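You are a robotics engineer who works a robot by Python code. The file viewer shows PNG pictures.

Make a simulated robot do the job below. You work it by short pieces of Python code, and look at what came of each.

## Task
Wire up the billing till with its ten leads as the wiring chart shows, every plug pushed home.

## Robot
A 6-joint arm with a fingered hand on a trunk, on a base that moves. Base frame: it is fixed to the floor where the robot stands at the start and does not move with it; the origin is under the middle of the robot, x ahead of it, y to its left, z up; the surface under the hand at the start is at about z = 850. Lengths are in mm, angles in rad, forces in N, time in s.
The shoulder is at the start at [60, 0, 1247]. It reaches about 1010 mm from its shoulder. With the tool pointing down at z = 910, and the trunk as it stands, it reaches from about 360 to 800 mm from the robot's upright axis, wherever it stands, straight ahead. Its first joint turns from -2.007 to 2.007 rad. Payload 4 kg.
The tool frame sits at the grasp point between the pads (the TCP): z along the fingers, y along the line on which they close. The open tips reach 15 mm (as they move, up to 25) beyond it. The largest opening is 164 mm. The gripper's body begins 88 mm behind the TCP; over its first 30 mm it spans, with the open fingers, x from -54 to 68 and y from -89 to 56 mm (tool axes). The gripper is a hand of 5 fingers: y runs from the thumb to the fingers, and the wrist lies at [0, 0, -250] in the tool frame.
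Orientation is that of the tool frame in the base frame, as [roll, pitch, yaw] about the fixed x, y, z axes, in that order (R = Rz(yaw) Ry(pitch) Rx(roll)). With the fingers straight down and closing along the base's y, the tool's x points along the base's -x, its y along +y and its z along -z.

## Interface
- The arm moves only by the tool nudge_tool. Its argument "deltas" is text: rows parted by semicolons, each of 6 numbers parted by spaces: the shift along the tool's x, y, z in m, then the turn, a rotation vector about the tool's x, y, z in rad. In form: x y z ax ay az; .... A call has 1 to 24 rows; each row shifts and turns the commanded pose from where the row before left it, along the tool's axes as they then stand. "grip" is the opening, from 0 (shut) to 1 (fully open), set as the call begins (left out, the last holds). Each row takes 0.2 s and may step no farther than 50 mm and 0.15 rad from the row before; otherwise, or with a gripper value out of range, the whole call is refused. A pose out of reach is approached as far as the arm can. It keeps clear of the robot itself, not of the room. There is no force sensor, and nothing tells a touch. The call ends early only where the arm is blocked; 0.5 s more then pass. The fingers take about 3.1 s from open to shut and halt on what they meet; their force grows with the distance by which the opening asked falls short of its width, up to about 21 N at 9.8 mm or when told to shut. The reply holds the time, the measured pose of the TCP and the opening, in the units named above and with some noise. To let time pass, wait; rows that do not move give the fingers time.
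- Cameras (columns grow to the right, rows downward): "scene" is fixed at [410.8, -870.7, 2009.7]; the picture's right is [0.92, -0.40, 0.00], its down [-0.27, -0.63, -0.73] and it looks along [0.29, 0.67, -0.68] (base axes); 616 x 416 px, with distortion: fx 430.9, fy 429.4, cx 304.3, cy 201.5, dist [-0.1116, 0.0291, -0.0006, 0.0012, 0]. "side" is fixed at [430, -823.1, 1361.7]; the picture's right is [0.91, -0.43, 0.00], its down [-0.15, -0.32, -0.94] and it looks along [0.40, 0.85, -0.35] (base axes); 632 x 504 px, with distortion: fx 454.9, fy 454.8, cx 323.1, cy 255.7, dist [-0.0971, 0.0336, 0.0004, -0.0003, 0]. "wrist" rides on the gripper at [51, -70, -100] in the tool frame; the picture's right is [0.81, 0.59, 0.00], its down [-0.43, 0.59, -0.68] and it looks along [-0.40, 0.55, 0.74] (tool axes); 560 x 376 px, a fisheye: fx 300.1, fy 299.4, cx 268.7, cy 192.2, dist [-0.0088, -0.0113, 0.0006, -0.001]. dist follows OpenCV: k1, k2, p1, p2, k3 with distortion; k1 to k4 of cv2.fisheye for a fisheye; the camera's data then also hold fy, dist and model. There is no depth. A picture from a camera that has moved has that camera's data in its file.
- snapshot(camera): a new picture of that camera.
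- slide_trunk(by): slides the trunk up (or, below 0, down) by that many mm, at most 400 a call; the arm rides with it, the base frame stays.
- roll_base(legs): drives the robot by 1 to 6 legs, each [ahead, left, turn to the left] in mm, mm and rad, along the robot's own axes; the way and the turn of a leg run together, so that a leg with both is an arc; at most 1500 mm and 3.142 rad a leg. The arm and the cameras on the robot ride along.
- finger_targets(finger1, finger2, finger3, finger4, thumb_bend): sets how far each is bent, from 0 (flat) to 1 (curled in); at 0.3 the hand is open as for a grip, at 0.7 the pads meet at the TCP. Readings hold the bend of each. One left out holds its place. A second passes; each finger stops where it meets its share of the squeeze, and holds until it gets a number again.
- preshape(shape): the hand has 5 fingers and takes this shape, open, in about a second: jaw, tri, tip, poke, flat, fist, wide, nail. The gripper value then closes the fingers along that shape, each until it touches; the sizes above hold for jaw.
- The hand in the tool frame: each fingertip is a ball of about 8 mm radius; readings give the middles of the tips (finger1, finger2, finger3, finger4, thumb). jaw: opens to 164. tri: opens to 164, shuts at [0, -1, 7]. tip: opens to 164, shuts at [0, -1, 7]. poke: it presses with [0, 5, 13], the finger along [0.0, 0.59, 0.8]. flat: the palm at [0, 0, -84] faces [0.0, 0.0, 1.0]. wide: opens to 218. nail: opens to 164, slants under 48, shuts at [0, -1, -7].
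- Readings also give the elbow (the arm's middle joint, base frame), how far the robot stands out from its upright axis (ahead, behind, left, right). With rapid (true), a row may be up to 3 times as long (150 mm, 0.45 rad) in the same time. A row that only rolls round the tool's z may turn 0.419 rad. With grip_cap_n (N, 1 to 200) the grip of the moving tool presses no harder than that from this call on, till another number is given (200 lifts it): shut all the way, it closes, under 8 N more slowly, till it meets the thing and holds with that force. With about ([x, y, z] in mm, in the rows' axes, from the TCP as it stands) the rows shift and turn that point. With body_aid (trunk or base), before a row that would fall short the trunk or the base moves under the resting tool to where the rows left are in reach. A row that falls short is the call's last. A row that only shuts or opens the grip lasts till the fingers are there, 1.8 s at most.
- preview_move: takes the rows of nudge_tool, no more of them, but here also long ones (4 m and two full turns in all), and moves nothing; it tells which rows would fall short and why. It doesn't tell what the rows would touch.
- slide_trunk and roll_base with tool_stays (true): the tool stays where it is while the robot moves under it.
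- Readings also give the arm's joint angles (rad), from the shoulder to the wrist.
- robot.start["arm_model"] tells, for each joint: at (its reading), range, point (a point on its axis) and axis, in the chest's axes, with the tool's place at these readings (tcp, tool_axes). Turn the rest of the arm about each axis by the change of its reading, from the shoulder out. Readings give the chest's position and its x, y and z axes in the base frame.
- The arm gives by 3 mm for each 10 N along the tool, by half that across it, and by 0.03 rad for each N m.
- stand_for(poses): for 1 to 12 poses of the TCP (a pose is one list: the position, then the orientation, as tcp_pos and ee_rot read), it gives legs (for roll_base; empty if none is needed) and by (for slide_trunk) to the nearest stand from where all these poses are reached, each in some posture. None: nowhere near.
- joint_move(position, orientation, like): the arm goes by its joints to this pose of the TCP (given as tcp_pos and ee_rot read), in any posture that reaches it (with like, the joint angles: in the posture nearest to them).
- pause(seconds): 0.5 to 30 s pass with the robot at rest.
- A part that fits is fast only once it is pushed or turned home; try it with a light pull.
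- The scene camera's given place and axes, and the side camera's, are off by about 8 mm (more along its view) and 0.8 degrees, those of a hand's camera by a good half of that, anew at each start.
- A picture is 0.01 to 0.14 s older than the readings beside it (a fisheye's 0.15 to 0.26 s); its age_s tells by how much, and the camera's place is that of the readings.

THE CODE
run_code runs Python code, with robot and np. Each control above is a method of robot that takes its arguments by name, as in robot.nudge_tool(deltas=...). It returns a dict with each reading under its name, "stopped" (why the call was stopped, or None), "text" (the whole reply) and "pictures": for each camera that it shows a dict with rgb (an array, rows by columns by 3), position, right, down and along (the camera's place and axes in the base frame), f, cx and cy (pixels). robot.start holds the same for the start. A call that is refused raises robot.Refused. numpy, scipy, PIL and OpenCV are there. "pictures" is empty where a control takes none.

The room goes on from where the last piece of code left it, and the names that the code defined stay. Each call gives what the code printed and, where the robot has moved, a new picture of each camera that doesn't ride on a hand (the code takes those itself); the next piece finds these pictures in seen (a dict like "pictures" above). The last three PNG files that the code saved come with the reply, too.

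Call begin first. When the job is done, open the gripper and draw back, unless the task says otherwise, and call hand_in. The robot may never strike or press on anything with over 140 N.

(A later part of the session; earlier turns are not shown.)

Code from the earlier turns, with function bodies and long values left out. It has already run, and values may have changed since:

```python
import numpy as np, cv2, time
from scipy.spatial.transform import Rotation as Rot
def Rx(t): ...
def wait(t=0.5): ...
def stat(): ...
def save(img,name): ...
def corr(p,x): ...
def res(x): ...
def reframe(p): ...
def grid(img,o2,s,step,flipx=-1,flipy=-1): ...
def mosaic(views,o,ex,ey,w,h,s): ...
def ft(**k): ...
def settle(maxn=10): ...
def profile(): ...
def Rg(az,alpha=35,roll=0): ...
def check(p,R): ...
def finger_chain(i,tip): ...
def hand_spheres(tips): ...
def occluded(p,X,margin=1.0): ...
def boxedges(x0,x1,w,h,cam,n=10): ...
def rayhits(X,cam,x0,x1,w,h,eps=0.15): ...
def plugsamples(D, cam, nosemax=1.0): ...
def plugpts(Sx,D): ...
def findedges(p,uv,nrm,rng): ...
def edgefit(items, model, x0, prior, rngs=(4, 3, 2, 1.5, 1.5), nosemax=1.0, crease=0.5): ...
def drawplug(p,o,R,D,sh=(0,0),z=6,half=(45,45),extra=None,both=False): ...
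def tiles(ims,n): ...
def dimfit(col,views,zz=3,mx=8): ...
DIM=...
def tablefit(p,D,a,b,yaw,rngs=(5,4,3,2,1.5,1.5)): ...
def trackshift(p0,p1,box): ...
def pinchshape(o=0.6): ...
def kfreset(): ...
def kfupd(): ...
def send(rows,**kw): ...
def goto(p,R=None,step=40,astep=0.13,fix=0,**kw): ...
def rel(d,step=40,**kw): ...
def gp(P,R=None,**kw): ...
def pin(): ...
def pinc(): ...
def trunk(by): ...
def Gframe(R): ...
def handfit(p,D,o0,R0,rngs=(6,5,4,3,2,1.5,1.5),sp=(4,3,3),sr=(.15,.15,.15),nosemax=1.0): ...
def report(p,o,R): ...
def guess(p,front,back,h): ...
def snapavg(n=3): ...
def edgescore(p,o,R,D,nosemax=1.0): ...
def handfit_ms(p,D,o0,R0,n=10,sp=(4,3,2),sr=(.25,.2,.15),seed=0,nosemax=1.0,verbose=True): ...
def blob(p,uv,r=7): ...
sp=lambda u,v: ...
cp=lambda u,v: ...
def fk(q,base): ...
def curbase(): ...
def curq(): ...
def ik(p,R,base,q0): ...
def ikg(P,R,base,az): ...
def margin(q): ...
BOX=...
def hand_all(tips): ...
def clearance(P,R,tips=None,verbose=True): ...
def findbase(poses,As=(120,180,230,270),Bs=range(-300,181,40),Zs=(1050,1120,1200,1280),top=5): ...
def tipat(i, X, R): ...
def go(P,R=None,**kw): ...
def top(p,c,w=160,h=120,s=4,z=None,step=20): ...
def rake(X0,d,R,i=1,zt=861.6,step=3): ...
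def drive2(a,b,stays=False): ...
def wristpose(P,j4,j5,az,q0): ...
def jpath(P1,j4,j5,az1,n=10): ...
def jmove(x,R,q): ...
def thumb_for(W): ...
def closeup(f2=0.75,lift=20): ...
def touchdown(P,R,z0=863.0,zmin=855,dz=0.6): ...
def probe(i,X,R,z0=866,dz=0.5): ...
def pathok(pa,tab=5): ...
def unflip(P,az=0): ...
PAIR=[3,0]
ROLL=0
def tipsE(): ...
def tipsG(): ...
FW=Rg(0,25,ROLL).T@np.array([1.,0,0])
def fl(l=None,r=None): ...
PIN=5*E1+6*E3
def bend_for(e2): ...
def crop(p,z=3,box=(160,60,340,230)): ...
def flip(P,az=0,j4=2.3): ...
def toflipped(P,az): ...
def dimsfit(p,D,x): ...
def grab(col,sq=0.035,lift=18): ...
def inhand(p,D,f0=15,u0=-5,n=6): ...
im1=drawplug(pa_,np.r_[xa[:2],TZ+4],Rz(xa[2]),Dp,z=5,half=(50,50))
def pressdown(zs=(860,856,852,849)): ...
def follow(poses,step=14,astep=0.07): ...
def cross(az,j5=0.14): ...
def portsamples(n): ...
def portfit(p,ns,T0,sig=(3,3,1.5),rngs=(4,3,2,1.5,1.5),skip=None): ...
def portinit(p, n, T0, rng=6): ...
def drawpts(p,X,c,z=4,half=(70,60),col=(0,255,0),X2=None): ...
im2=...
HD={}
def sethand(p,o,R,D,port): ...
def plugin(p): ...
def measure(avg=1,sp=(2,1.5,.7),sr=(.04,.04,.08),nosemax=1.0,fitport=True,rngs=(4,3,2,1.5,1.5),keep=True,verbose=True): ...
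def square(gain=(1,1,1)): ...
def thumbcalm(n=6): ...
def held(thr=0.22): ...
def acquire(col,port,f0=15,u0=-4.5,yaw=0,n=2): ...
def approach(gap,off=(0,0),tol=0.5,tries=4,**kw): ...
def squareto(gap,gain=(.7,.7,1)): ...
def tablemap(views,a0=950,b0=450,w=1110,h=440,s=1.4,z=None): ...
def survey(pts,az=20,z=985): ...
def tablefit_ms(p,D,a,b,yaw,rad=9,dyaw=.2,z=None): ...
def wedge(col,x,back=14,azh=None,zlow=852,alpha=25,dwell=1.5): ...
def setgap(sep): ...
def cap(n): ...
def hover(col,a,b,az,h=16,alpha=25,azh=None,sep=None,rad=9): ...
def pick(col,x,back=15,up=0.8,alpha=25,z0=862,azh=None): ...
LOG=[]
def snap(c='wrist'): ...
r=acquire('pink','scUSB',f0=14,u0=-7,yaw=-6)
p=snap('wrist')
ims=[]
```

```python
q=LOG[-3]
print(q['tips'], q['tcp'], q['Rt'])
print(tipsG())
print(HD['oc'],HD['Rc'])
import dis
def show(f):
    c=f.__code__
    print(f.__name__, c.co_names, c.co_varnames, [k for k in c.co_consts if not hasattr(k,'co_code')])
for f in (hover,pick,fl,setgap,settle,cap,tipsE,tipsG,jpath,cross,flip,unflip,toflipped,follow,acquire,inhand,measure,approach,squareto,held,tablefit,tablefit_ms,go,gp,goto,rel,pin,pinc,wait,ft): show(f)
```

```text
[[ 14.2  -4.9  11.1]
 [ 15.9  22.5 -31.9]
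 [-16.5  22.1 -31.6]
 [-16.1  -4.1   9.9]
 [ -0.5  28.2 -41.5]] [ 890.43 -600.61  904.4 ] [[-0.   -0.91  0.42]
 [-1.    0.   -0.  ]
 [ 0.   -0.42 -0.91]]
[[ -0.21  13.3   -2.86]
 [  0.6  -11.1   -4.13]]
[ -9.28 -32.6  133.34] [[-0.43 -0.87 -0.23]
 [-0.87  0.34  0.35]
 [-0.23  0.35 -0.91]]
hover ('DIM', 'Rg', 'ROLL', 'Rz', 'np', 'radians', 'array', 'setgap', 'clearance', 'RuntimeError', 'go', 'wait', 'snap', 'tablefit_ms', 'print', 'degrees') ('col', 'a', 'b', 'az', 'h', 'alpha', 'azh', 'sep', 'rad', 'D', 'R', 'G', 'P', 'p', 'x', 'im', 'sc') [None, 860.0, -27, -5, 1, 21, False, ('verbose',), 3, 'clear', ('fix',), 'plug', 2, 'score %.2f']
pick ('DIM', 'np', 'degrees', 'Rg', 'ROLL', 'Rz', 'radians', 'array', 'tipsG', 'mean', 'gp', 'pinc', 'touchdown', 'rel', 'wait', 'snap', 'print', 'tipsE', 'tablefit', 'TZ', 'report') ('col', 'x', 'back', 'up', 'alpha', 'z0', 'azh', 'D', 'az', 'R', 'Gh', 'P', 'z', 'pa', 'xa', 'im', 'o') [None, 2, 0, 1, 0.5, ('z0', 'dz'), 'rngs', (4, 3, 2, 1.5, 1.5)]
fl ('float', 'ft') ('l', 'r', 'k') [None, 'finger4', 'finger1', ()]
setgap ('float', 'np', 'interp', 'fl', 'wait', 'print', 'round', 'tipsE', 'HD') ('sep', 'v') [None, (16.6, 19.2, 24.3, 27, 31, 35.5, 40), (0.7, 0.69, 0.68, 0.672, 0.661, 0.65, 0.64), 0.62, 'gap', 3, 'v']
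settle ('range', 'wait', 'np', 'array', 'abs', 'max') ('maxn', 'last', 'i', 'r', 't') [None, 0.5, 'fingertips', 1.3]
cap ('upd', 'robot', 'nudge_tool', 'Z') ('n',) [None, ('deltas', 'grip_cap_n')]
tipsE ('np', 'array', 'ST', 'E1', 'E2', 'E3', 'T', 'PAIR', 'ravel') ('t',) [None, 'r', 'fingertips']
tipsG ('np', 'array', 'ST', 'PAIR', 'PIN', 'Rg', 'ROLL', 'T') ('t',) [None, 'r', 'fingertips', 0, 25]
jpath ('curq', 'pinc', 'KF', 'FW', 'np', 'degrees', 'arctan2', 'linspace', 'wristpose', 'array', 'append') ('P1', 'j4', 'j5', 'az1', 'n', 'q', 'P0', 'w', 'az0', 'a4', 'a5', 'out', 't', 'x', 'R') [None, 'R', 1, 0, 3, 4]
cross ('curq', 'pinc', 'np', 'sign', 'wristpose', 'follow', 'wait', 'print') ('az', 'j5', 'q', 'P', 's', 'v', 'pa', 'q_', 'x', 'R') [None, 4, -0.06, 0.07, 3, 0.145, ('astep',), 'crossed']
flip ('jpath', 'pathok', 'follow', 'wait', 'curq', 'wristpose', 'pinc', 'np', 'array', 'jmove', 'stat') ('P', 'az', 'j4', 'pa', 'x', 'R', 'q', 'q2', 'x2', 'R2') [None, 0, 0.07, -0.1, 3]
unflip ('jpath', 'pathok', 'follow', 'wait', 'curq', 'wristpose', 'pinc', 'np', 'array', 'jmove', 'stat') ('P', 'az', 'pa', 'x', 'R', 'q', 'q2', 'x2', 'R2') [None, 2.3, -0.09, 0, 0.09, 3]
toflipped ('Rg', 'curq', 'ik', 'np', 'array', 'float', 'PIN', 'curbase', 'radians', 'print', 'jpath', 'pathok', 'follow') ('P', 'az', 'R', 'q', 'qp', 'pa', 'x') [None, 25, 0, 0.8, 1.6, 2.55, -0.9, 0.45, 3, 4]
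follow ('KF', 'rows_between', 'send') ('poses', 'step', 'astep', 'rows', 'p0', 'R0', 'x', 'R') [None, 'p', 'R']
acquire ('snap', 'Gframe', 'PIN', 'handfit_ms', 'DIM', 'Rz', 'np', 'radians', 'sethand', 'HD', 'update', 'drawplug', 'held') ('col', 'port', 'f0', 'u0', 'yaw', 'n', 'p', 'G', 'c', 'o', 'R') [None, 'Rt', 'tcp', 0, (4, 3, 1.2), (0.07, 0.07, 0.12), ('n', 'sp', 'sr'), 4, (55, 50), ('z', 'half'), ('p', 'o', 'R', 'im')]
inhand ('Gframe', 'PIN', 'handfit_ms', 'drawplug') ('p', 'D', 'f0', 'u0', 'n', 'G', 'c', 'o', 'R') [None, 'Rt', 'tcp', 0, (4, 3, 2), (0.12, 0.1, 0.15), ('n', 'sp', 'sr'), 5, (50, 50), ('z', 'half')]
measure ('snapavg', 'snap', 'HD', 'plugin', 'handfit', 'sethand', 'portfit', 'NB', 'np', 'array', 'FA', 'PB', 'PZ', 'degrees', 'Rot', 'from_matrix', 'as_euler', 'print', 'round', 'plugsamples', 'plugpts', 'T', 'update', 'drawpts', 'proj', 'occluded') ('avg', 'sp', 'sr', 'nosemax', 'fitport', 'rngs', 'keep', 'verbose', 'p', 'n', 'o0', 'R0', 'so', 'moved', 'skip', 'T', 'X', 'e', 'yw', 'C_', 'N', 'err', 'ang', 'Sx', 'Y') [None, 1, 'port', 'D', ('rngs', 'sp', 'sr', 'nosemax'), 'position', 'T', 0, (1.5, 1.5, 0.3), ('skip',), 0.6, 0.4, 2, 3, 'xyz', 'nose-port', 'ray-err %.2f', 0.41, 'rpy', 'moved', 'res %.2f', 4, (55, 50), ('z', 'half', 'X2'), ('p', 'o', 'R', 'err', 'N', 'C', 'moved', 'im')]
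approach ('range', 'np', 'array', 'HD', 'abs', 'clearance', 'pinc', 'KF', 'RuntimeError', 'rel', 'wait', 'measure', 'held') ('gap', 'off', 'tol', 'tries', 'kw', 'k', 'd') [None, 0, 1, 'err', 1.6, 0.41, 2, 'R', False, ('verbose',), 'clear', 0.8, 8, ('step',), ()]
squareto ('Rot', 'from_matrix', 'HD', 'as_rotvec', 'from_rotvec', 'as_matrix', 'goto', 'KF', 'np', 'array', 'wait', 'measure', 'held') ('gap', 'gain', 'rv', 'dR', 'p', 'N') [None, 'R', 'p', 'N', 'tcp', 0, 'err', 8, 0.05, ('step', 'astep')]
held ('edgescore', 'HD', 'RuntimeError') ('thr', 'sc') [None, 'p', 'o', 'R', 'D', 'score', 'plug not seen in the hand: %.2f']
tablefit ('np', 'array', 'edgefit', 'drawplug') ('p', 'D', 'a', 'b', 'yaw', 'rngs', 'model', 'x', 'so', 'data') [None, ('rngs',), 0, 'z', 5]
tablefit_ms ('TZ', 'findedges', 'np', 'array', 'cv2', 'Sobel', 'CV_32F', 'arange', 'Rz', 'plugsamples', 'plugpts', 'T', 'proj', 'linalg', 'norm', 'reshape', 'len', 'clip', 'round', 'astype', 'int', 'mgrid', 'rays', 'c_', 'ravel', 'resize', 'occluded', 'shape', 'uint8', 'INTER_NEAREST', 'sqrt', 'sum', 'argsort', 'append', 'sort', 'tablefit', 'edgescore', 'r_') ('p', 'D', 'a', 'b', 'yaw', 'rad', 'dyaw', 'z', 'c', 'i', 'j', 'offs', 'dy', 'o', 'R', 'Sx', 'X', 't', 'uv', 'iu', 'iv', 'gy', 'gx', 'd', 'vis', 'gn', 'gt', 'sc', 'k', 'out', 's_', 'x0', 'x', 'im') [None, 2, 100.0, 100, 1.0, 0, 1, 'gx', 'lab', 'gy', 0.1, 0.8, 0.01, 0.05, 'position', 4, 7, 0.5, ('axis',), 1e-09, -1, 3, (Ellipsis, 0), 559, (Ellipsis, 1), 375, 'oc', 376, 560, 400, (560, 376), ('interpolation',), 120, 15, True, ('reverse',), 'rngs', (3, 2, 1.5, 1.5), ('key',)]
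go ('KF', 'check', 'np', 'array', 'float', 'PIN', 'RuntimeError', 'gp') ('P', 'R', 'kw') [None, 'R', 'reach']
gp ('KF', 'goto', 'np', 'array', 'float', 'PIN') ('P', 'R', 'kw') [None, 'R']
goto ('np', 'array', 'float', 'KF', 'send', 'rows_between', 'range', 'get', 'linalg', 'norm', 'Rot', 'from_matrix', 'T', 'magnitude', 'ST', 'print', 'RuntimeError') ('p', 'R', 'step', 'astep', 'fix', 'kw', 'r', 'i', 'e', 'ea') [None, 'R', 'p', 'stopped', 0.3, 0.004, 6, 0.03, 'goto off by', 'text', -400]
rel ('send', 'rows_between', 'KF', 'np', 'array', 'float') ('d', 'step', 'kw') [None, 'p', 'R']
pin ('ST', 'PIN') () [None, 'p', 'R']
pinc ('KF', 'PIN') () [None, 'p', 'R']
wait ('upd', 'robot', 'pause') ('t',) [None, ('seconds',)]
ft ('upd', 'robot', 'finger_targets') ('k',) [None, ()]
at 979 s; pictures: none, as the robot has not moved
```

```python
setgap(40)
go(np.array([860.,-600,930]),Rg(0,25,0))
wait()
p1=snap()
go(np.array([760.,-560,960]),Rg(0,25,0))
wait()
p2=snap()
stat()
save(p1['rgb'],'w1.png'); save(p2['rgb'],'w2.png')
save(tiles([top(p1,(880,-600),200,200,3),top(p2,(780,-540),300,300,2)],2),'m.png')
```

```text
gap 0.64 [  5.4 -19.7   6.3   6.5  19.    5.8]
t 985.0 p [ 753.84 -557.98  963.5 ] z [ 0.42  0.   -0.91] y [-0.91 -0.   -0.42] q [0.628, 0.618, 0.0, 1.997, 0.993, 0.29, 1.609] base [ 195.48 -290.01    0.02] chest 1254.9
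at 985 s; pictures: scene, side, w1.png, w2.png, m.png
```

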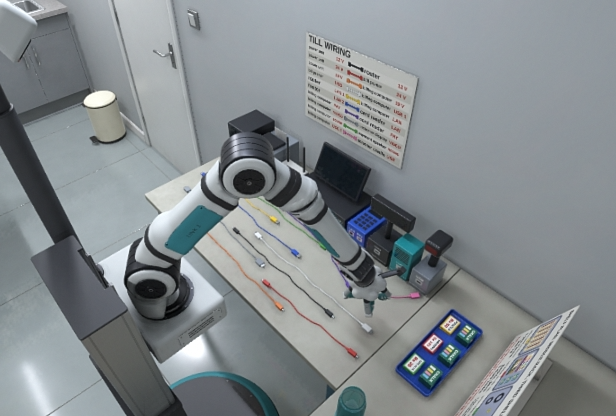

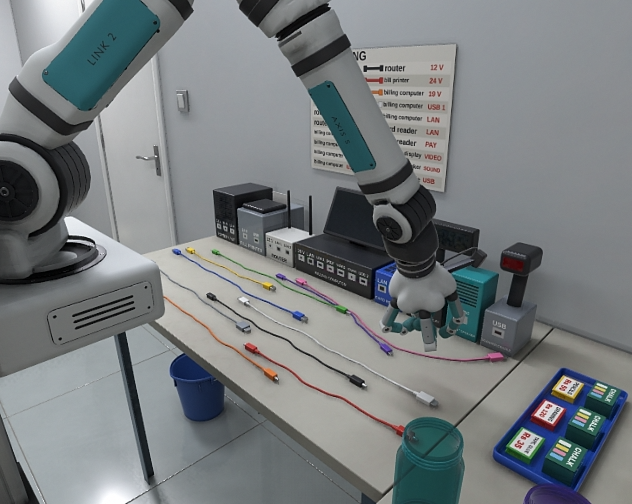

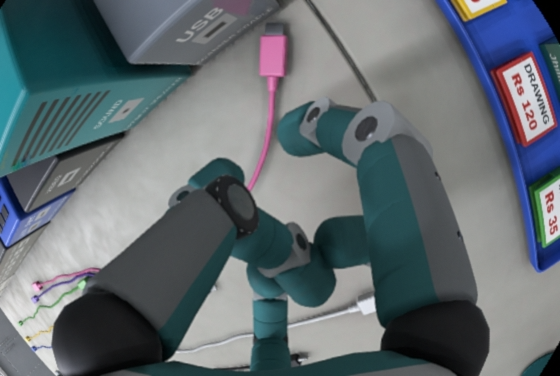

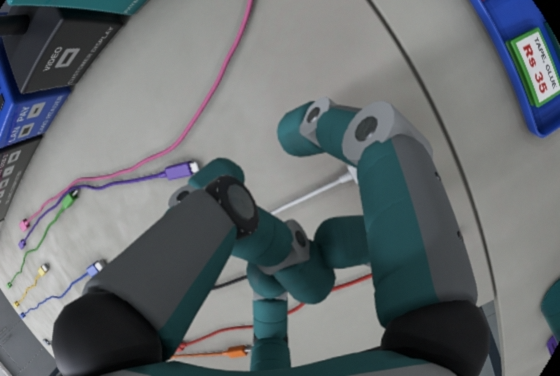

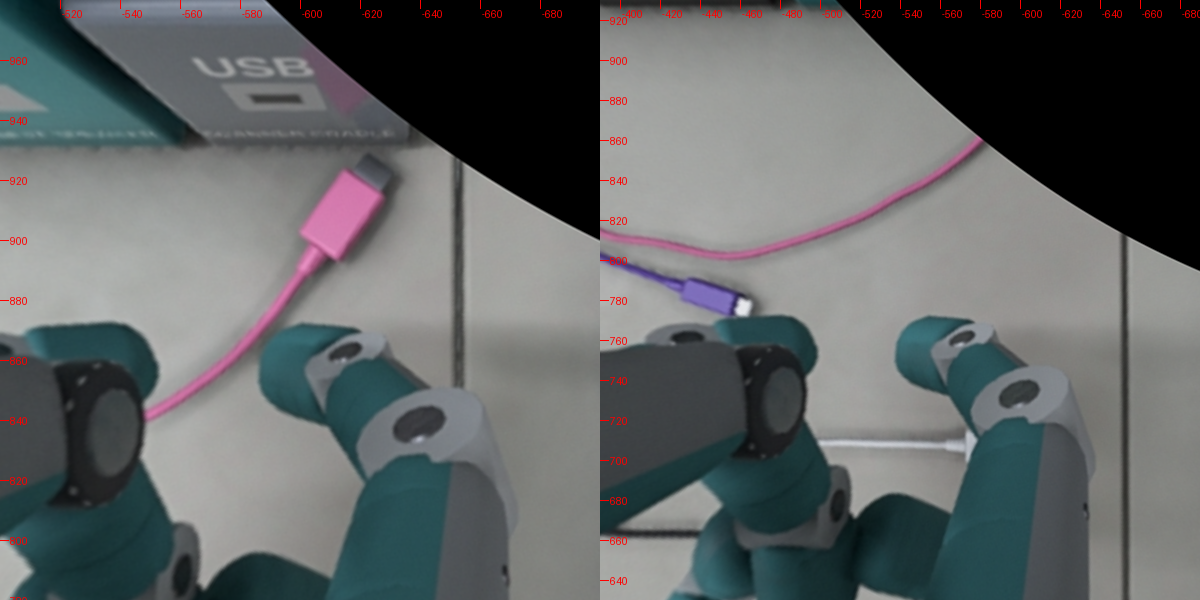

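```python
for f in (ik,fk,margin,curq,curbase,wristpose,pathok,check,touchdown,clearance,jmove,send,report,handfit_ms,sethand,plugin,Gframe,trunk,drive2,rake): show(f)
print(curq(),curbase(),FW, ROLL, PAIR)
def ikP(P,R,seed,base=None):
    return ik(np.array(P,float)-R@PIN,R,curbase() if base is None else base,np.array(seed,float))
print(ikP((907,-613,865),Rg(-34,25,0),[0.5,0.8,1.6,2.55,-0.9,0.45]))
print(ikP((708,-590,875),Rg(-90,25,0),[0.5,0.8,1.6,2.55,-0.9,0.45]))
print(robot.start['arm_model'])
```

```text
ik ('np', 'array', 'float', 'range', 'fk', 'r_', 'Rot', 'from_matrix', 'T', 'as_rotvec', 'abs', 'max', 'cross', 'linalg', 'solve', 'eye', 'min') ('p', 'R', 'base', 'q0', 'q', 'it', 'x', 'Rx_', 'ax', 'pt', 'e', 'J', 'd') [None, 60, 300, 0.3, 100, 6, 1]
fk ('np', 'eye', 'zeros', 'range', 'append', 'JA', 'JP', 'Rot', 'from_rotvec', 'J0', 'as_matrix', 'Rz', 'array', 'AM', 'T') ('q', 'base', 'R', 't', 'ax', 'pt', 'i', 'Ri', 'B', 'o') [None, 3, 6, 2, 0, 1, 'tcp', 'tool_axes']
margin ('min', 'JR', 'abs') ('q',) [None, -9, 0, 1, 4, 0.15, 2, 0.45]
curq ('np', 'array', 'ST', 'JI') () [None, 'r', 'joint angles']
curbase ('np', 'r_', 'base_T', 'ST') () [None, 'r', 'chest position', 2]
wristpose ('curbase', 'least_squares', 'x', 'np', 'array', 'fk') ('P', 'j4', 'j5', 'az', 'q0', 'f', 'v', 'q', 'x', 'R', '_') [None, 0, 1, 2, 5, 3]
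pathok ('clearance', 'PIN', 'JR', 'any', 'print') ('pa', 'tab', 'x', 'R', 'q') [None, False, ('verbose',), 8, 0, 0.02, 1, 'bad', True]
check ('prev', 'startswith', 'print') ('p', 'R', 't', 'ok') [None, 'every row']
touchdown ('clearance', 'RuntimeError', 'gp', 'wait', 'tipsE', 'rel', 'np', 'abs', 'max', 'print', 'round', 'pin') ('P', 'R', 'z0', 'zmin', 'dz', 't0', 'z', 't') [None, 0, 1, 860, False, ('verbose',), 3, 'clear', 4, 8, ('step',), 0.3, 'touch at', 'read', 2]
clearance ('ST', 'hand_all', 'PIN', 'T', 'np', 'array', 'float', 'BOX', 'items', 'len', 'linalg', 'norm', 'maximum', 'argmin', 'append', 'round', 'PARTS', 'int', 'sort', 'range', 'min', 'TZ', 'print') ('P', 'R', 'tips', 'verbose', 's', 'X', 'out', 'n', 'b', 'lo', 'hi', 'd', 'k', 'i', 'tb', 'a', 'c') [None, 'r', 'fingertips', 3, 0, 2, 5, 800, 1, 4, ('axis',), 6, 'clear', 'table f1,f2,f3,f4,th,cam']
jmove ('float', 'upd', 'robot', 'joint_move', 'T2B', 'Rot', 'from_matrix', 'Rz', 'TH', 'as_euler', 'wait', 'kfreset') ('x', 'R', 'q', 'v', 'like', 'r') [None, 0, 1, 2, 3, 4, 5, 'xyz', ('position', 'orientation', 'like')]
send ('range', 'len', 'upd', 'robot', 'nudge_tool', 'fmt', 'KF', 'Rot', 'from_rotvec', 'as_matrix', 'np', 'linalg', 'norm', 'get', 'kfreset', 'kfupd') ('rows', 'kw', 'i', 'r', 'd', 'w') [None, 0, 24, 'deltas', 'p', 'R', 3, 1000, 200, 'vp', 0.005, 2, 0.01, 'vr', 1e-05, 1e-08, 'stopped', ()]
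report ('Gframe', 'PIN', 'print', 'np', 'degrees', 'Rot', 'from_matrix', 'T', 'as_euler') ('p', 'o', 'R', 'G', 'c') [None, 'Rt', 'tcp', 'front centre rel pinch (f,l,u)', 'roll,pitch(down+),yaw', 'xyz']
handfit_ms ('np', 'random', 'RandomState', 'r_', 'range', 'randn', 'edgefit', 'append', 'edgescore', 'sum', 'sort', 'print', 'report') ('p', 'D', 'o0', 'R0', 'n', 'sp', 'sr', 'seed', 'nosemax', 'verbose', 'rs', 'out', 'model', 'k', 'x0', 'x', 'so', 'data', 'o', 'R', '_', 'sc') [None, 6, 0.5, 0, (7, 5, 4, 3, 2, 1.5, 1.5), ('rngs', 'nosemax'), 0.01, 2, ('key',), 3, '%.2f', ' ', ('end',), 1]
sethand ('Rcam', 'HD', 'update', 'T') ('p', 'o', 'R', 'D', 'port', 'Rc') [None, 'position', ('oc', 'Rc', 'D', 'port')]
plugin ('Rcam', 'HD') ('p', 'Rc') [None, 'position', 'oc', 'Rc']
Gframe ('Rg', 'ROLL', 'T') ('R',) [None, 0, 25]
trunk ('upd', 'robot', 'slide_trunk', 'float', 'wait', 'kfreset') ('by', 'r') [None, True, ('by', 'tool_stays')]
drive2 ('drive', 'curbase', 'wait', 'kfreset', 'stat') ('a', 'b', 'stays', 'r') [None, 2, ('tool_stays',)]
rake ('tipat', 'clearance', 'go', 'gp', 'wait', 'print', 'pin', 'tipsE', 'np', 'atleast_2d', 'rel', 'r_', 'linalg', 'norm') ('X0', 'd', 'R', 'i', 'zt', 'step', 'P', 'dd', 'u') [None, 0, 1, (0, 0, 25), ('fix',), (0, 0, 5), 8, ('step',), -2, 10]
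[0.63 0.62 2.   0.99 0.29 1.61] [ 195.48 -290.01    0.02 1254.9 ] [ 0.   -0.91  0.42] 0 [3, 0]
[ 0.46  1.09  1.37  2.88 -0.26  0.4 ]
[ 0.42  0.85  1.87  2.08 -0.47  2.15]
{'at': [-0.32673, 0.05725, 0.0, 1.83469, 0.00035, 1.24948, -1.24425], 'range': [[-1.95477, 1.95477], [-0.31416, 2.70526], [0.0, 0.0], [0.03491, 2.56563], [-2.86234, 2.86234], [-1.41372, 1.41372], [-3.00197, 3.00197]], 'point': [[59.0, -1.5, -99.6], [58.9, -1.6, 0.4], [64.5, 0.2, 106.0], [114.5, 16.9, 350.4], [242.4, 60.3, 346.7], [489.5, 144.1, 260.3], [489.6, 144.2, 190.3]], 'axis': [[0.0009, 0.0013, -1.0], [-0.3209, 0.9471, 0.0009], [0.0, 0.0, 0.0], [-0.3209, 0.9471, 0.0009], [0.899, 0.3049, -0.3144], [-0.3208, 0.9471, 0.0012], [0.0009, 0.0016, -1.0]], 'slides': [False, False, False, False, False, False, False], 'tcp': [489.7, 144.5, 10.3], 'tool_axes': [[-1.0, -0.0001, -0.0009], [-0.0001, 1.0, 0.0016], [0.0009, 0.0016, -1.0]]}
at 985 s; pictures: none, as the robot has not moved
```

```python
b0=curbase()
for bb in (-290,-320):
  for aa in (195,240):
    for cz in (1130,1180,1220,1255):
        base=np.array([aa,bb,0.02,cz])
        q1=ikP((907,-613,865),Rg(-34,25,0),[0.5,0.8,1.6,2.55,-0.9,0.45],base)
        q2=ikP((708,-590,875),Rg(-90,25,0),[0.5,0.8,1.6,2.55,-0.9,0.45],base)
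        q3=ikP((915,-602,901),Rg(0,25,0),[0.5,0.8,1.6,0.6,0.4,2],base)
        print(aa,bb,cz,q1,q2,q3)
```

```text
195 -290 1130 [ 0.45  0.85  1.46  2.97 -0.41  0.3 ] [ 0.41  0.56  1.95  2.37 -0.6   1.82] [0.54 0.82 1.4  0.39 0.58 2.33]
195 -290 1180 [ 0.45  0.94  1.43  2.94 -0.34  0.34] [ 0.41  0.67  1.93  2.27 -0.54  1.95] [0.54 0.9  1.39 0.44 0.51 2.27]
195 -290 1220 [ 0.45  1.02  1.4   2.9  -0.3   0.37] [ 0.41  0.77  1.9   2.17 -0.5   2.05] [0.54 0.98 1.37 0.49 0.46 2.22]
195 -290 1255 [ 0.45  1.09  1.36  2.88 -0.26  0.4 ] [ 0.41  0.85  1.87  2.08 -0.47  2.15] [0.54 1.05 1.34 0.53 0.42 2.18]
240 -290 1130 [ 0.49  0.75  1.63  2.97 -0.33  0.27] [ 0.45  0.49  2.09  2.29 -0.54  1.87] [0.57 0.72 1.57 0.46 0.52 2.22]
240 -290 1180 [ 0.49  0.85  1.61  2.92 -0.26  0.32] [ 0.45  0.61  2.07  2.15 -0.48  2.04] [0.57 0.81 1.56 0.54 0.45 2.14]
240 -290 1220 [ 0.49  0.93  1.58  2.87 -0.2   0.38] [ 0.45  0.71  2.04  2.02 -0.44  2.19] [0.57 0.89 1.54 0.61 0.4  2.06]
240 -290 1255 [ 0.49  1.01  1.54  2.8  -0.16  0.45] [ 0.45  0.8   2.01  1.9  -0.42  2.31] [0.57 0.96 1.51 0.67 0.36 1.99]
195 -320 1130 [ 0.41  0.82  1.51  2.91 -0.4   0.4 ] [ 0.35  0.54  1.98  2.37 -0.61  1.88] [0.49 0.78 1.46 0.38 0.54 2.37]
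195 -320 1180 [ 0.41  0.91  1.49  2.87 -0.33  0.45] [ 0.35  0.66  1.97  2.26 -0.55  2.01] [0.49 0.87 1.45 0.44 0.46 2.31]
195 -320 1220 [ 0.41  0.99  1.46  2.82 -0.28  0.5 ] [ 0.35  0.75  1.94  2.16 -0.5   2.12] [0.49 0.94 1.43 0.49 0.42 2.25]
195 -320 1255 [ 0.41  1.07  1.42  2.77 -0.24  0.54] [ 0.35  0.84  1.91  2.08 -0.48  2.22] [0.49 1.01 1.41 0.54 0.38 2.19]
240 -320 1130 [ 0.44  0.73  1.68  2.9  -0.31  0.39] [ 0.39  0.46  2.12  2.29 -0.55  1.94] [0.53 0.69 1.63 0.46 0.48 2.26]
240 -320 1180 [ 0.44  0.83  1.66  2.82 -0.24  0.47] [ 0.39  0.59  2.11  2.14 -0.49  2.11] [0.53 0.78 1.62 0.55 0.41 2.16]
240 -320 1220 [ 0.44  0.91  1.63  2.73 -0.19  0.56] [ 0.39  0.69  2.08  2.01 -0.45  2.25] [0.53 0.86 1.6  0.63 0.36 2.07]
240 -320 1255 [ 0.44  0.99  1.59  2.62 -0.15  0.67] [ 0.39  0.78  2.04  1.9  -0.43  2.38] [0.53 0.93 1.58 0.71 0.32 1.99]
at 985 s; pictures: none, as the robot has not moved
```

```python
SEEDF=[0.3,0.8,1.6,2.55,-0.9,0.45]; SEEDU=[0.5,0.8,1.6,0.6,0.4,2.0]
def runpath(pa):
    if not pathok(pa): raise RuntimeError('path')
    follow([(x,R) for x,R,q in pa])
def switch(Pv,azv,Pe,aze,flipped,j4=2.3):
    q=curq(); s=np.sign(q[4])
    qt=ikP(Pe,Rg(aze,25,0),SEEDF if flipped else SEEDU)
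    print('target',qt)
    if (s<0)!=flipped:
        runpath(jpath(np.array(Pv,float),j4,0.09*s,azv)); wait(); print(curq())
        cross(azv)
    runpath(jpath(np.array(Pe,float),qt[3],qt[4],aze)); wait(); stat()
drive2(238,-318)
switch((810,-580,960),-30,(870,-595,930),-38,True)
p=snap(); save(p['rgb'],'w.png')
```

```text
t 987.1 p [ 796.75 -587.06  962.8 ] z [ 0.42  0.   -0.91] y [-0.91 -0.   -0.42] q [0.628, 0.618, 0.0, 1.997, 0.993, 0.29, 1.609] base [ 242.02 -313.26    0.03] chest 1255.1
target [ 0.44  0.78  1.8   2.51 -0.18  0.85]
[0.53 0.59 2.1  2.38 0.1  0.81]
crossed [ 0.45  0.6   2.03  2.33 -0.14  0.87]
t 994.7 p [ 865.77 -589.03  932.4 ] z [ 0.33 -0.26 -0.91] y [-0.72  0.55 -0.42] q [0.431, 0.77, 0.0, 1.808, 2.477, -0.175, 0.887] base [ 242.02 -313.26    0.03] chest 1255.1
at 995 s; pictures: scene, side, w.png
```

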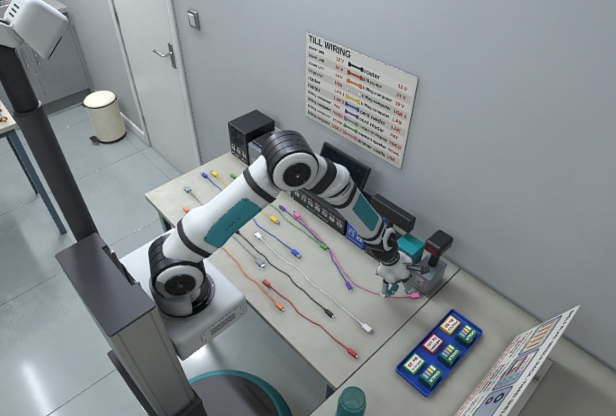

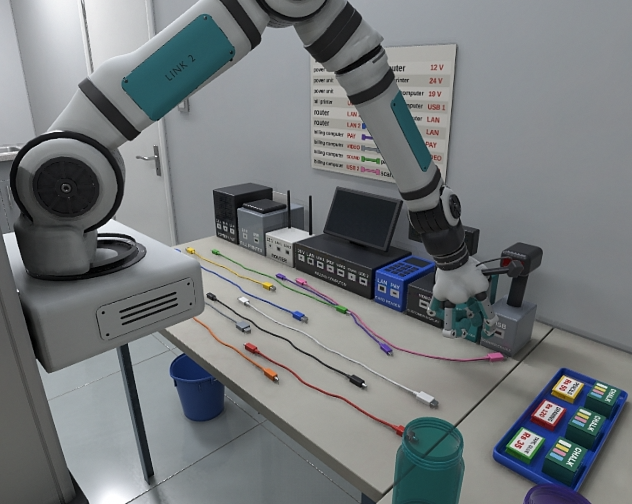

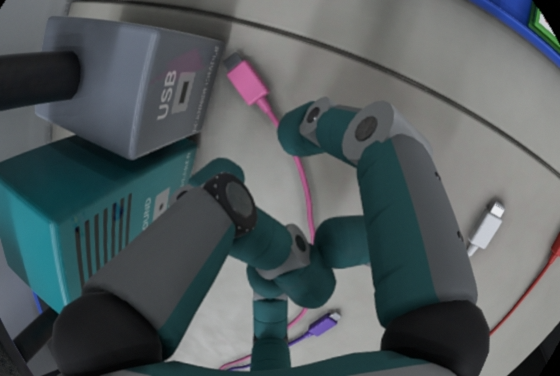

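```python
go(np.array([740.,-590,920]),Rg(-85,25,0))
pw,xw,imw=hover('white',708,-602,-90,h=20)
go(np.array([740.,-590,920]),Rg(-85,25,0))
go(np.array([870.,-590,915]),Rg(-40,25,0))
stat()
save(imw,'m.png'); print(xw)
wait(); p=snap()
x,im,sc=tablefit_ms(p,DIM['pink'],919,-621,np.radians(-34)); print(x,sc); save(im,'m2.png')
```

```text
gap 0.647 [  6.1 -19.7   7.5   6.2  19.7   5.9]
plug [ 708.99 -598.46] -90.98959867672978 score 0.42
t 1003.9 p [ 866.8  -585.47  919.6 ] z [ 0.32 -0.28 -0.9 ] y [-0.7   0.58 -0.43] q [0.414, 0.799, 0.0, 1.801, 2.3, -0.178, 1.112] base [ 242.02 -313.26    0.03] chest 1254.5
[ 708.99 -598.46   -1.59]
[ 921.81 -621.69   -0.62] 0.4416672096565397
at 1004 s; pictures: scene, side, m.png, m2.png
```

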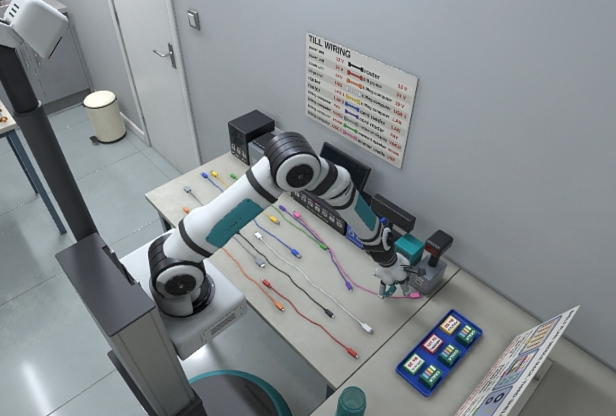

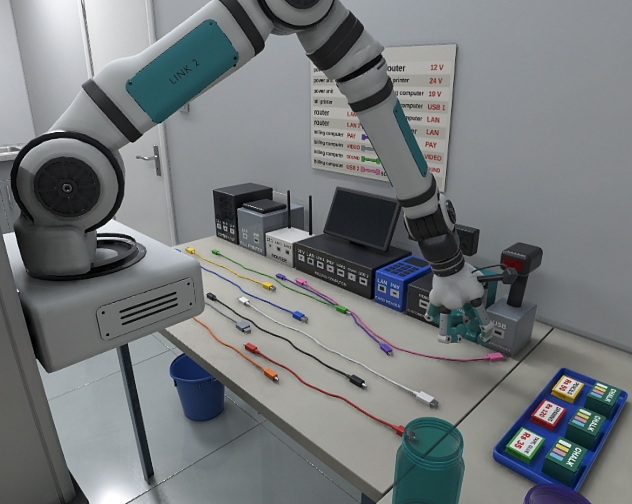

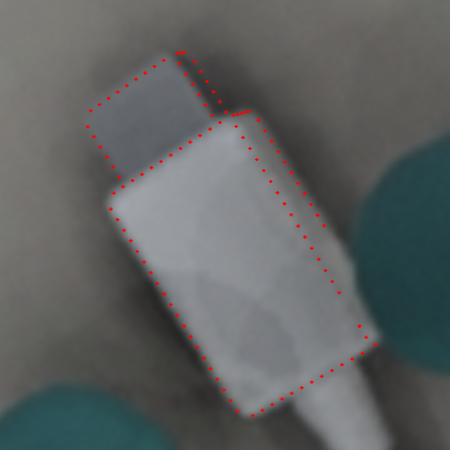

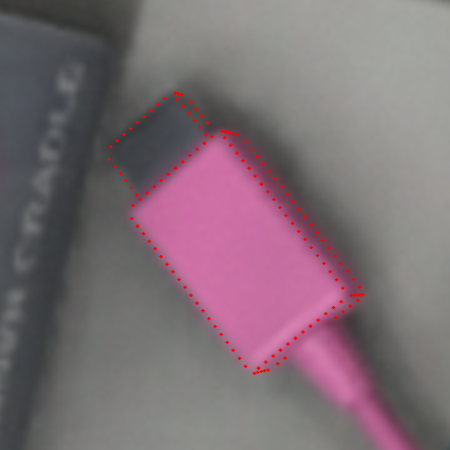

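```python
xp=x.copy()
for azh in (-35,-31,-28):
  for back in (15,18):
    P=np.array([xp[0]-back*np.cos(xp[2]),xp[1]-back*np.sin(xp[2]),864])
    print(azh,back,clearance(P,Rg(azh,25,0)), ikP(P,Rg(azh,25,0),SEEDF))
print(BOX)
```

```text
clear [(-5.3, 'sc', 'f4'), (0.5, 'spk', 'f4'), (27.3, 'scpole', 'f4')] table f1,f2,f3,f4,th,cam [  4.1   9.5   9.2   2.6  25.8 125.2]
-35 15 -5.3 [ 0.45  1.    1.58  2.62 -0.16  0.68]
clear [(-2.9, 'sc', 'f4'), (0.6, 'spk', 'f4'), (30.2, 'scpole', 'f4')] table f1,f2,f3,f4,th,cam [  4.1   9.5   9.2   2.6  25.8 125.2]
-35 18 -2.9 [ 0.45  0.99  1.59  2.6  -0.15  0.7 ]
clear [(-2.1, 'sc', 'f4'), (1.4, 'spk', 'f4'), (30.4, 'scpole', 'f4')] table f1,f2,f3,f4,th,cam [  4.1   9.5   9.2   2.6  25.8 125.2]
-31 15 -2.1 [ 0.47  0.99  1.58  2.82 -0.14  0.41]
clear [(0.6, 'sc', 'f4'), (2.3, 'spk', 'f4'), (33.3, 'scpole', 'f4')] table f1,f2,f3,f4,th,cam [  4.1   9.5   9.2   2.6  25.8 125.2]
-31 18 0.6 [ 0.47  0.99  1.59  2.8  -0.13  0.43]
clear [(0.5, 'sc', 'f4'), (2.8, 'spk', 'f4'), (32.6, 'scpole', 'f4')] table f1,f2,f3,f4,th,cam [  4.1   9.5   9.2   2.6  25.8 125.2]
-28 15 0.5 [ 0.48  0.99  1.58  3.   -0.13  0.17]
clear [(3.2, 'sc', 'f4'), (4.1, 'spk', 'f4'), (35.4, 'scpole', 'f4')] table f1,f2,f3,f4,th,cam [  4.1   9.5   9.2   2.6  25.8 125.2]
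-28 18 3.2 [ 0.48  0.99  1.6   2.99 -0.12  0.18]
{'pu': (937, 1090, 296, 425, 1020), 'pr': (937, 1090, 151, 286, 981), 'prlid': (946, 1090, 160, 276, 995), 'paper': (1000, 1090, 180, 265, 1040), 'ro': (937, 1030, 13, 142, 932), 'ant': (1010, 1030, 20, 135, 1052), 'comp': (937, 1090, -273, 3, 934), 'mon': (1020, 1090, -250, -22, 1080), 'cr': (937, 1060, -366, -287, 936), 'dbase': (937, 1030, -471, -382, 932), 'dpole': (970, 1000, -440, -412, 1030), 'dhead': (964, 1005, -512, -345, 1078, 1012), 'spk': (937, 1020, -557, -486, 993), 'sc': (937, 1030, -638, -566, 934), 'scpole': (965, 1005, -618, -586, 1030), 'schead': (946, 1020, -634, -572, 1068, 1012), 'bottle': (370, 500, -810, -690, 1040)}
at 1004 s; pictures: none, as the robot has not moved
```

```python
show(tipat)
R=Rg(-36,25,0)
X0=np.array([xp[0]-17*np.cos(xp[2]),xp[1]-17*np.sin(xp[2])])
P=tipat(np.r_[X0,866],R,0); print(X0,P,clearance(P,R),ikP(P,R,SEEDF))
```

```text
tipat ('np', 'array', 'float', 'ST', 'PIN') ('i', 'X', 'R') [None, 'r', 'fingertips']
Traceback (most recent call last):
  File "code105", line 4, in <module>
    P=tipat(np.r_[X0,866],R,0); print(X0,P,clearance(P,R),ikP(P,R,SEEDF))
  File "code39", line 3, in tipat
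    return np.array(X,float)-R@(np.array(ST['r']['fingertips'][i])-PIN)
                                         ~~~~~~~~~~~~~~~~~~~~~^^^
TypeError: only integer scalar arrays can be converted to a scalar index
at 1004 s; pictures: none, as the robot has not moved
```

```python
P=tipat(3,np.r_[X0,866],R); c=clearance(P,R); q=ikP(P,R,SEEDF); print(X0,P,c,q)
if c>4 and q[3]<2.8:
    go(P+[0,0,14],R,fix=1); wait()
    pa=snap()
    t0=tipsE(); print(t0)
    gp(P+[0,0,3],R,step=6); wait()
    for k in range(5):
        rel([0,0,-1]); wait(); t=tipsE(); print(pinc()[2],pin()[2],t)
        if np.abs(t-t0)[:3].max()>0.9: break
    pb=snap()
    save(tiles([crop(pa),crop(pb)],2),'m.png')
```

```text
clear [(8.4, 'sc', 'f4'), (20.0, 'spk', 'f4'), (36.6, 'scpole', 'f4')] table f1,f2,f3,f4,th,cam [  7.   12.4  12.1   5.5  28.6 128.1]
[ 908.   -611.78] [ 895.1  -626.76  866.89] 8.4 [ 0.48  0.98  1.61  2.61 -0.14  0.68]
[  6.1 -19.7   7.5   6.2  19.7   5.9]
869.0428688114619 868.684169286197 [  7.1 -21.    6.5   6.2  19.7   5.9]
at 1009 s; pictures: scene, side, m.png
```

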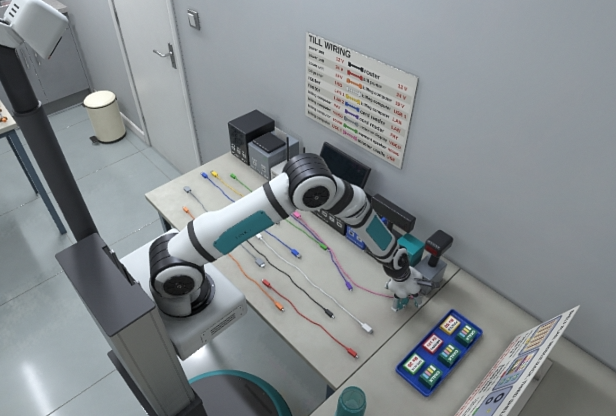

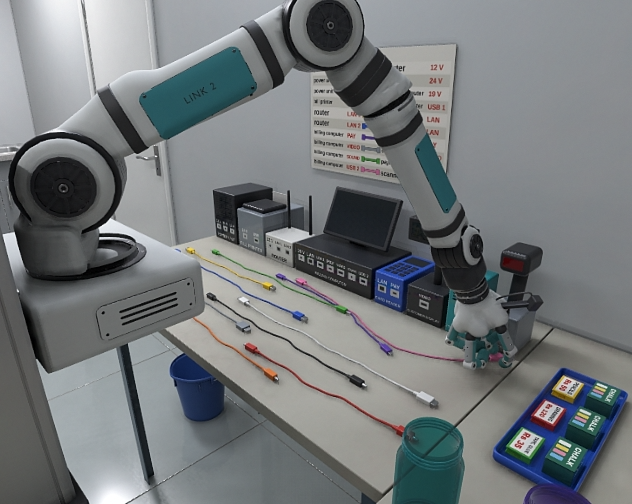

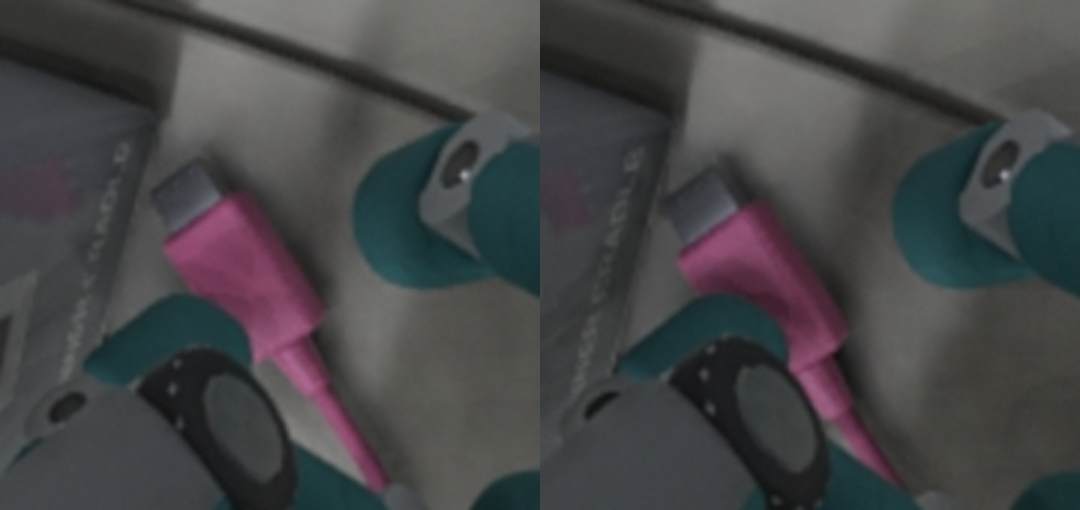

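```python
rel([0,0,-0.4]); 
rel([-25,0,0],step=4); wait(); pb=snap(); print(tipsE())
gp(pinc()+[-35,-5,0],Rg(-48,25,0),step=4,astep=0.03); wait(); pc=snap(); print(tipsE())
rel([0,0,18],step=8); wait(); pd=snap()
save(tiles([crop(pb,2),crop(pc,2),crop(pd,2)],3),'m.png'); stat()
save(top(pd,pin()[:2],200,200,3),'t.png')
```

```text
[  3.1 -18.3   5.3   6.2  19.7   5.9]
[  3.1 -18.3   5.3   6.2  19.7   5.9]
t 1016.3 p [ 829.43 -626.01  890.7 ] z [ 0.28 -0.31 -0.91] y [-0.61  0.67 -0.42] q [0.49, 0.85, 0.0, 1.81, 2.014, -0.166, 1.459] base [ 242.02 -313.26    0.03] chest 1255.0
at 1016 s; pictures: scene, side, m.png, t.png
```

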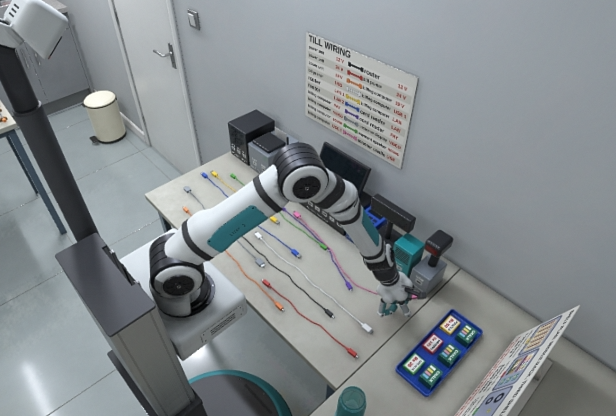

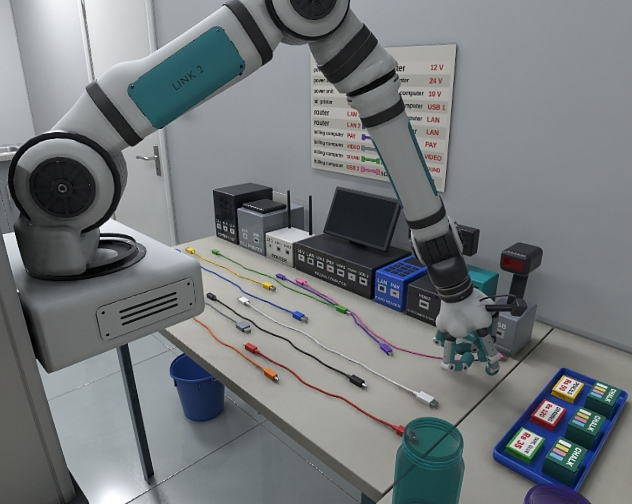

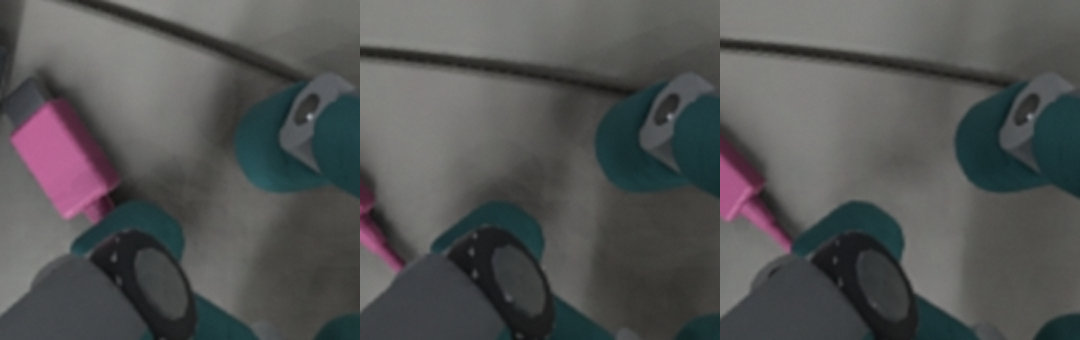

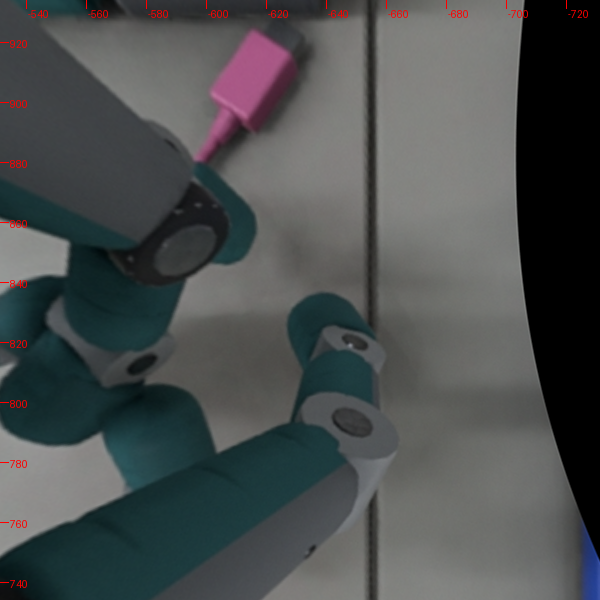

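```python
go(pinc()+[0,0,30])
switch((810,-590,930),-30,(870,-600,905),-15,False,j4=1.7)
for azh in (-18,-20,-22):
    P=np.array([xp[0]-18*np.cos(xp[2]),xp[1]-18*np.sin(xp[2]),864])
    print(azh,clearance(P,Rg(azh,25,0)), ikP(P,Rg(azh,25,0),SEEDU))
p,xp,im=hover('pink',921,-621,-35,azh=-20)
save(im,'m.png'); print(xp)
```

```text
target [0.54 0.84 1.77 0.75 0.15 2.17]
[ 0.47  0.68  2.01  1.61 -0.09  1.57]
crossed [0.57 0.68 2.02 1.71 0.13 1.46]
t 1024.8 p [ 863.1  -598.48  908.1 ] z [ 0.4  -0.11 -0.91] y [-0.88  0.24 -0.42] q [0.525, 0.827, 0.0, 1.784, 0.733, 0.145, 2.197] base [ 242.02 -313.26    0.03] chest 1255.0
clear [(11.5, 'spk', 'f4'), (11.9, 'sc', 'f4'), (37.4, 'schead', 'cam')] table f1,f2,f3,f4,th,cam [  4.1   9.5   9.2   3.3  25.4 125.2]
-18 11.5 [0.51 0.99 1.59 0.51 0.15 2.48]
clear [(9.8, 'spk', 'f4'), (10.1, 'sc', 'f4'), (38.9, 'schead', 'cam')] table f1,f2,f3,f4,th,cam [  4.1   9.5   9.2   3.3  25.4 125.2]
-20 9.8 [0.5  0.99 1.59 0.41 0.13 2.61]
clear [(8.2, 'spk', 'f4'), (8.3, 'sc', 'f4'), (40.3, 'schead', 'cam')] table f1,f2,f3,f4,th,cam [  4.1   9.5   9.2   3.3  25.4 125.2]
-22 8.2 [0.5  0.99 1.59 0.29 0.13 2.78]
gap 0.647 [  6.7 -19.8   6.1   7.2  19.    6.4]
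plug [ 920.54 -622.31] -34.80793455946485 score 0.41
[ 920.54 -622.31   -0.61]
at 1030 s; pictures: scene, side, m.png
```

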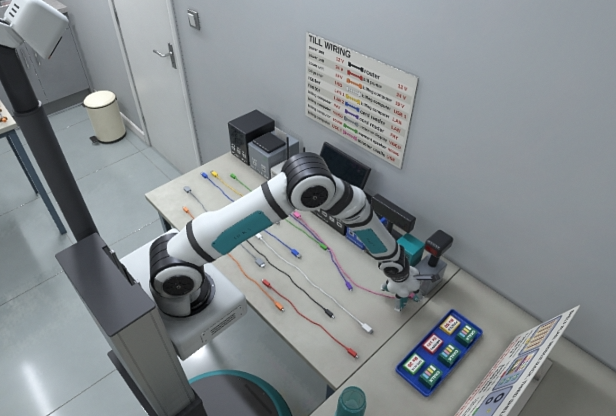

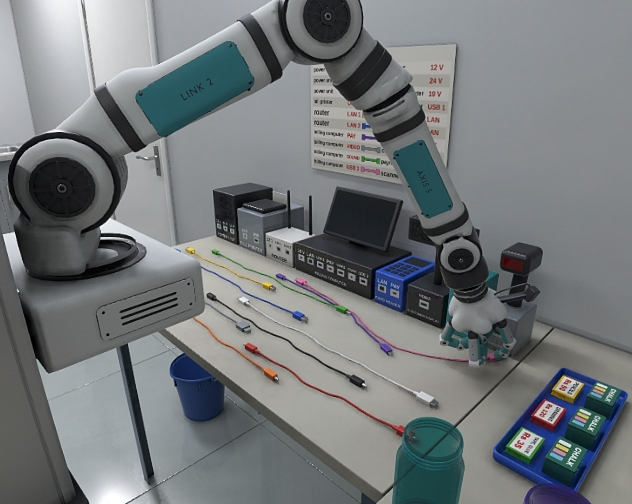

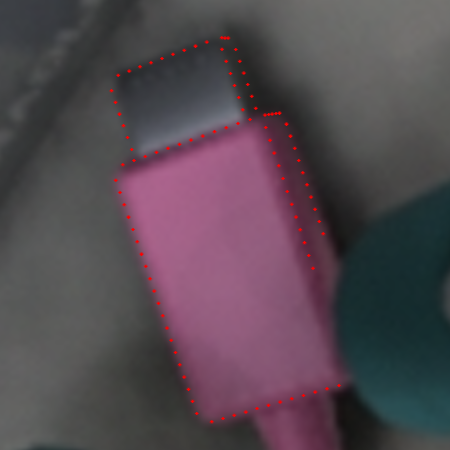

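```python
from scipy.optimize import least_squares
def wxy(P,R,base=None):
    # tool z in the forearm frame: (tilt, lateral)
    base=curbase() if base is None else base
    q=ikP(P,R,SEEDU,base)
    return np.array([q[4]*np.cos(q[3]),q[4]*np.sin(q[3])]),q
def natcross(b,z,alpha=25,a0=790,az0=-30):
    def f(v):
        q=np.array([v[0],v[1],v[2],np.pi/2,0,v[3]])
        x,R=fk(q,curbase())[:2]
        P=x+R@PIN; Rw=Rg(v[4],alpha,0)
        return np.r_[(P[1]-b)/100,(P[2]-z)/100,Rot.from_matrix(R@Rw.T).as_rotvec()]
    s=least_squares(f,[0.5,0.8,1.9,1.57,az0]); v=s.x
    x,R=fk(np.array([v[0],v[1],v[2],np.pi/2,0,v[3]]),curbase())[:2]
    return x+R@PIN,v[4],s.cost
print(natcross(-595,865))
cap(12)
r=pick('pink',xp,back=16,up=0.5,azh=-23)
fl(0.70,0.70); settle(); print(tipsE(),pin())
p=snap(); save(crop(p),'c.png')
```

```text
(array([ 851.63, -595.  ,  865.  ]), np.float64(-26.939327894950722), np.float64(4.020888308504541e-21))
touch at 860.5 read 859.9 [-0.8  1.   0.1  0.   0.   0. ]
[  5.5 -21.2   7.    7.2  19.    6.4]
front centre rel pinch (f,l,u) [15.44 -2.06 -5.42] roll,pitch(down+),yaw [ -0.08   0.12 -11.6 ]
[  5.2 -17.    7.7   3.1  13.8   8.2] [ 906.76 -613.8   863.21]
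at 1039 s; pictures: scene, side, c.png
```

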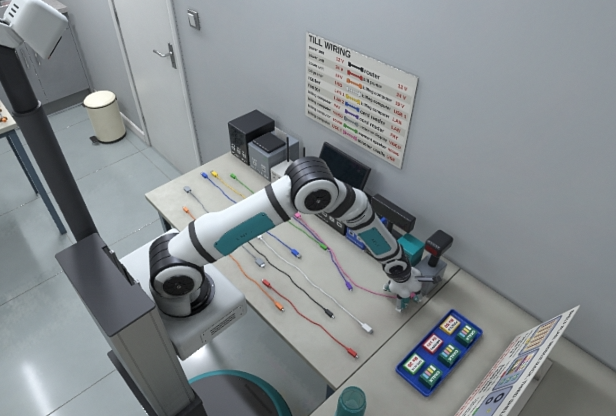

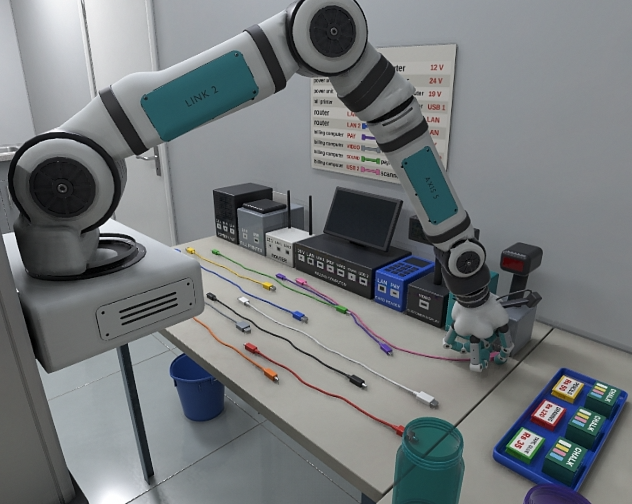

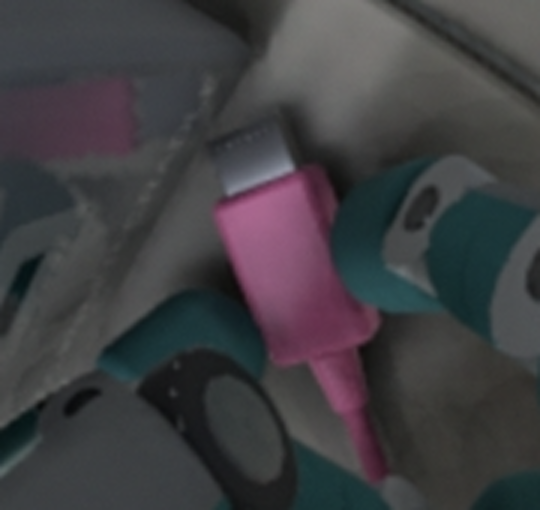

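```python
z=868.
poses=[((905,-613,z),-23),((852,-600,z),-17),((852,-598,z),-22.7)]
def PR(P,az,al=25):
    R=Rg(az,al,0); return (np.array(P,float)-R@PIN,R)
follow([PR(*k) for k in poses],step=10,astep=0.07)
follow([PR((852,-596,z),-31)],step=10,astep=0.148)
follow([PR((850,-596,z),-38),PR((800,-592,z),-60),PR((745,-588,z+2),-80)],step=12,astep=0.07)
wait(); stat(); print(tipsE())
p=snap(); save(crop(p),'c.png'); save(p['rgb'],'w.png')
o,R,im=inhand(p,DIM['pink'],15,-7); save(im,'m.png')
```

```text
t 1045.8 p [ 742.57 -581.15  874.5 ] z [ 0.07 -0.41 -0.91] y [-0.16  0.89 -0.42] q [0.386, 0.808, 0.0, 1.997, 1.824, -0.382, 2.286] base [ 242.02 -313.26    0.03] chest 1254.4
[  5.9 -16.3   7.4   0.4  12.2   7.3]
0.02 front centre rel pinch (f,l,u) [14.48  0.85 -6.81] roll,pitch(down+),yaw [-0.06  0.55 -3.02]
0.02 front centre rel pinch (f,l,u) [13.29  0.01 -6.92] roll,pitch(down+),yaw [-0.07  0.06 -0.58]
0.02 front centre rel pinch (f,l,u) [13.29  0.01 -6.92] roll,pitch(down+),yaw [-0.07  0.06 -0.59]
at 1046 s; pictures: scene, side, c.png, w.png, m.png
```

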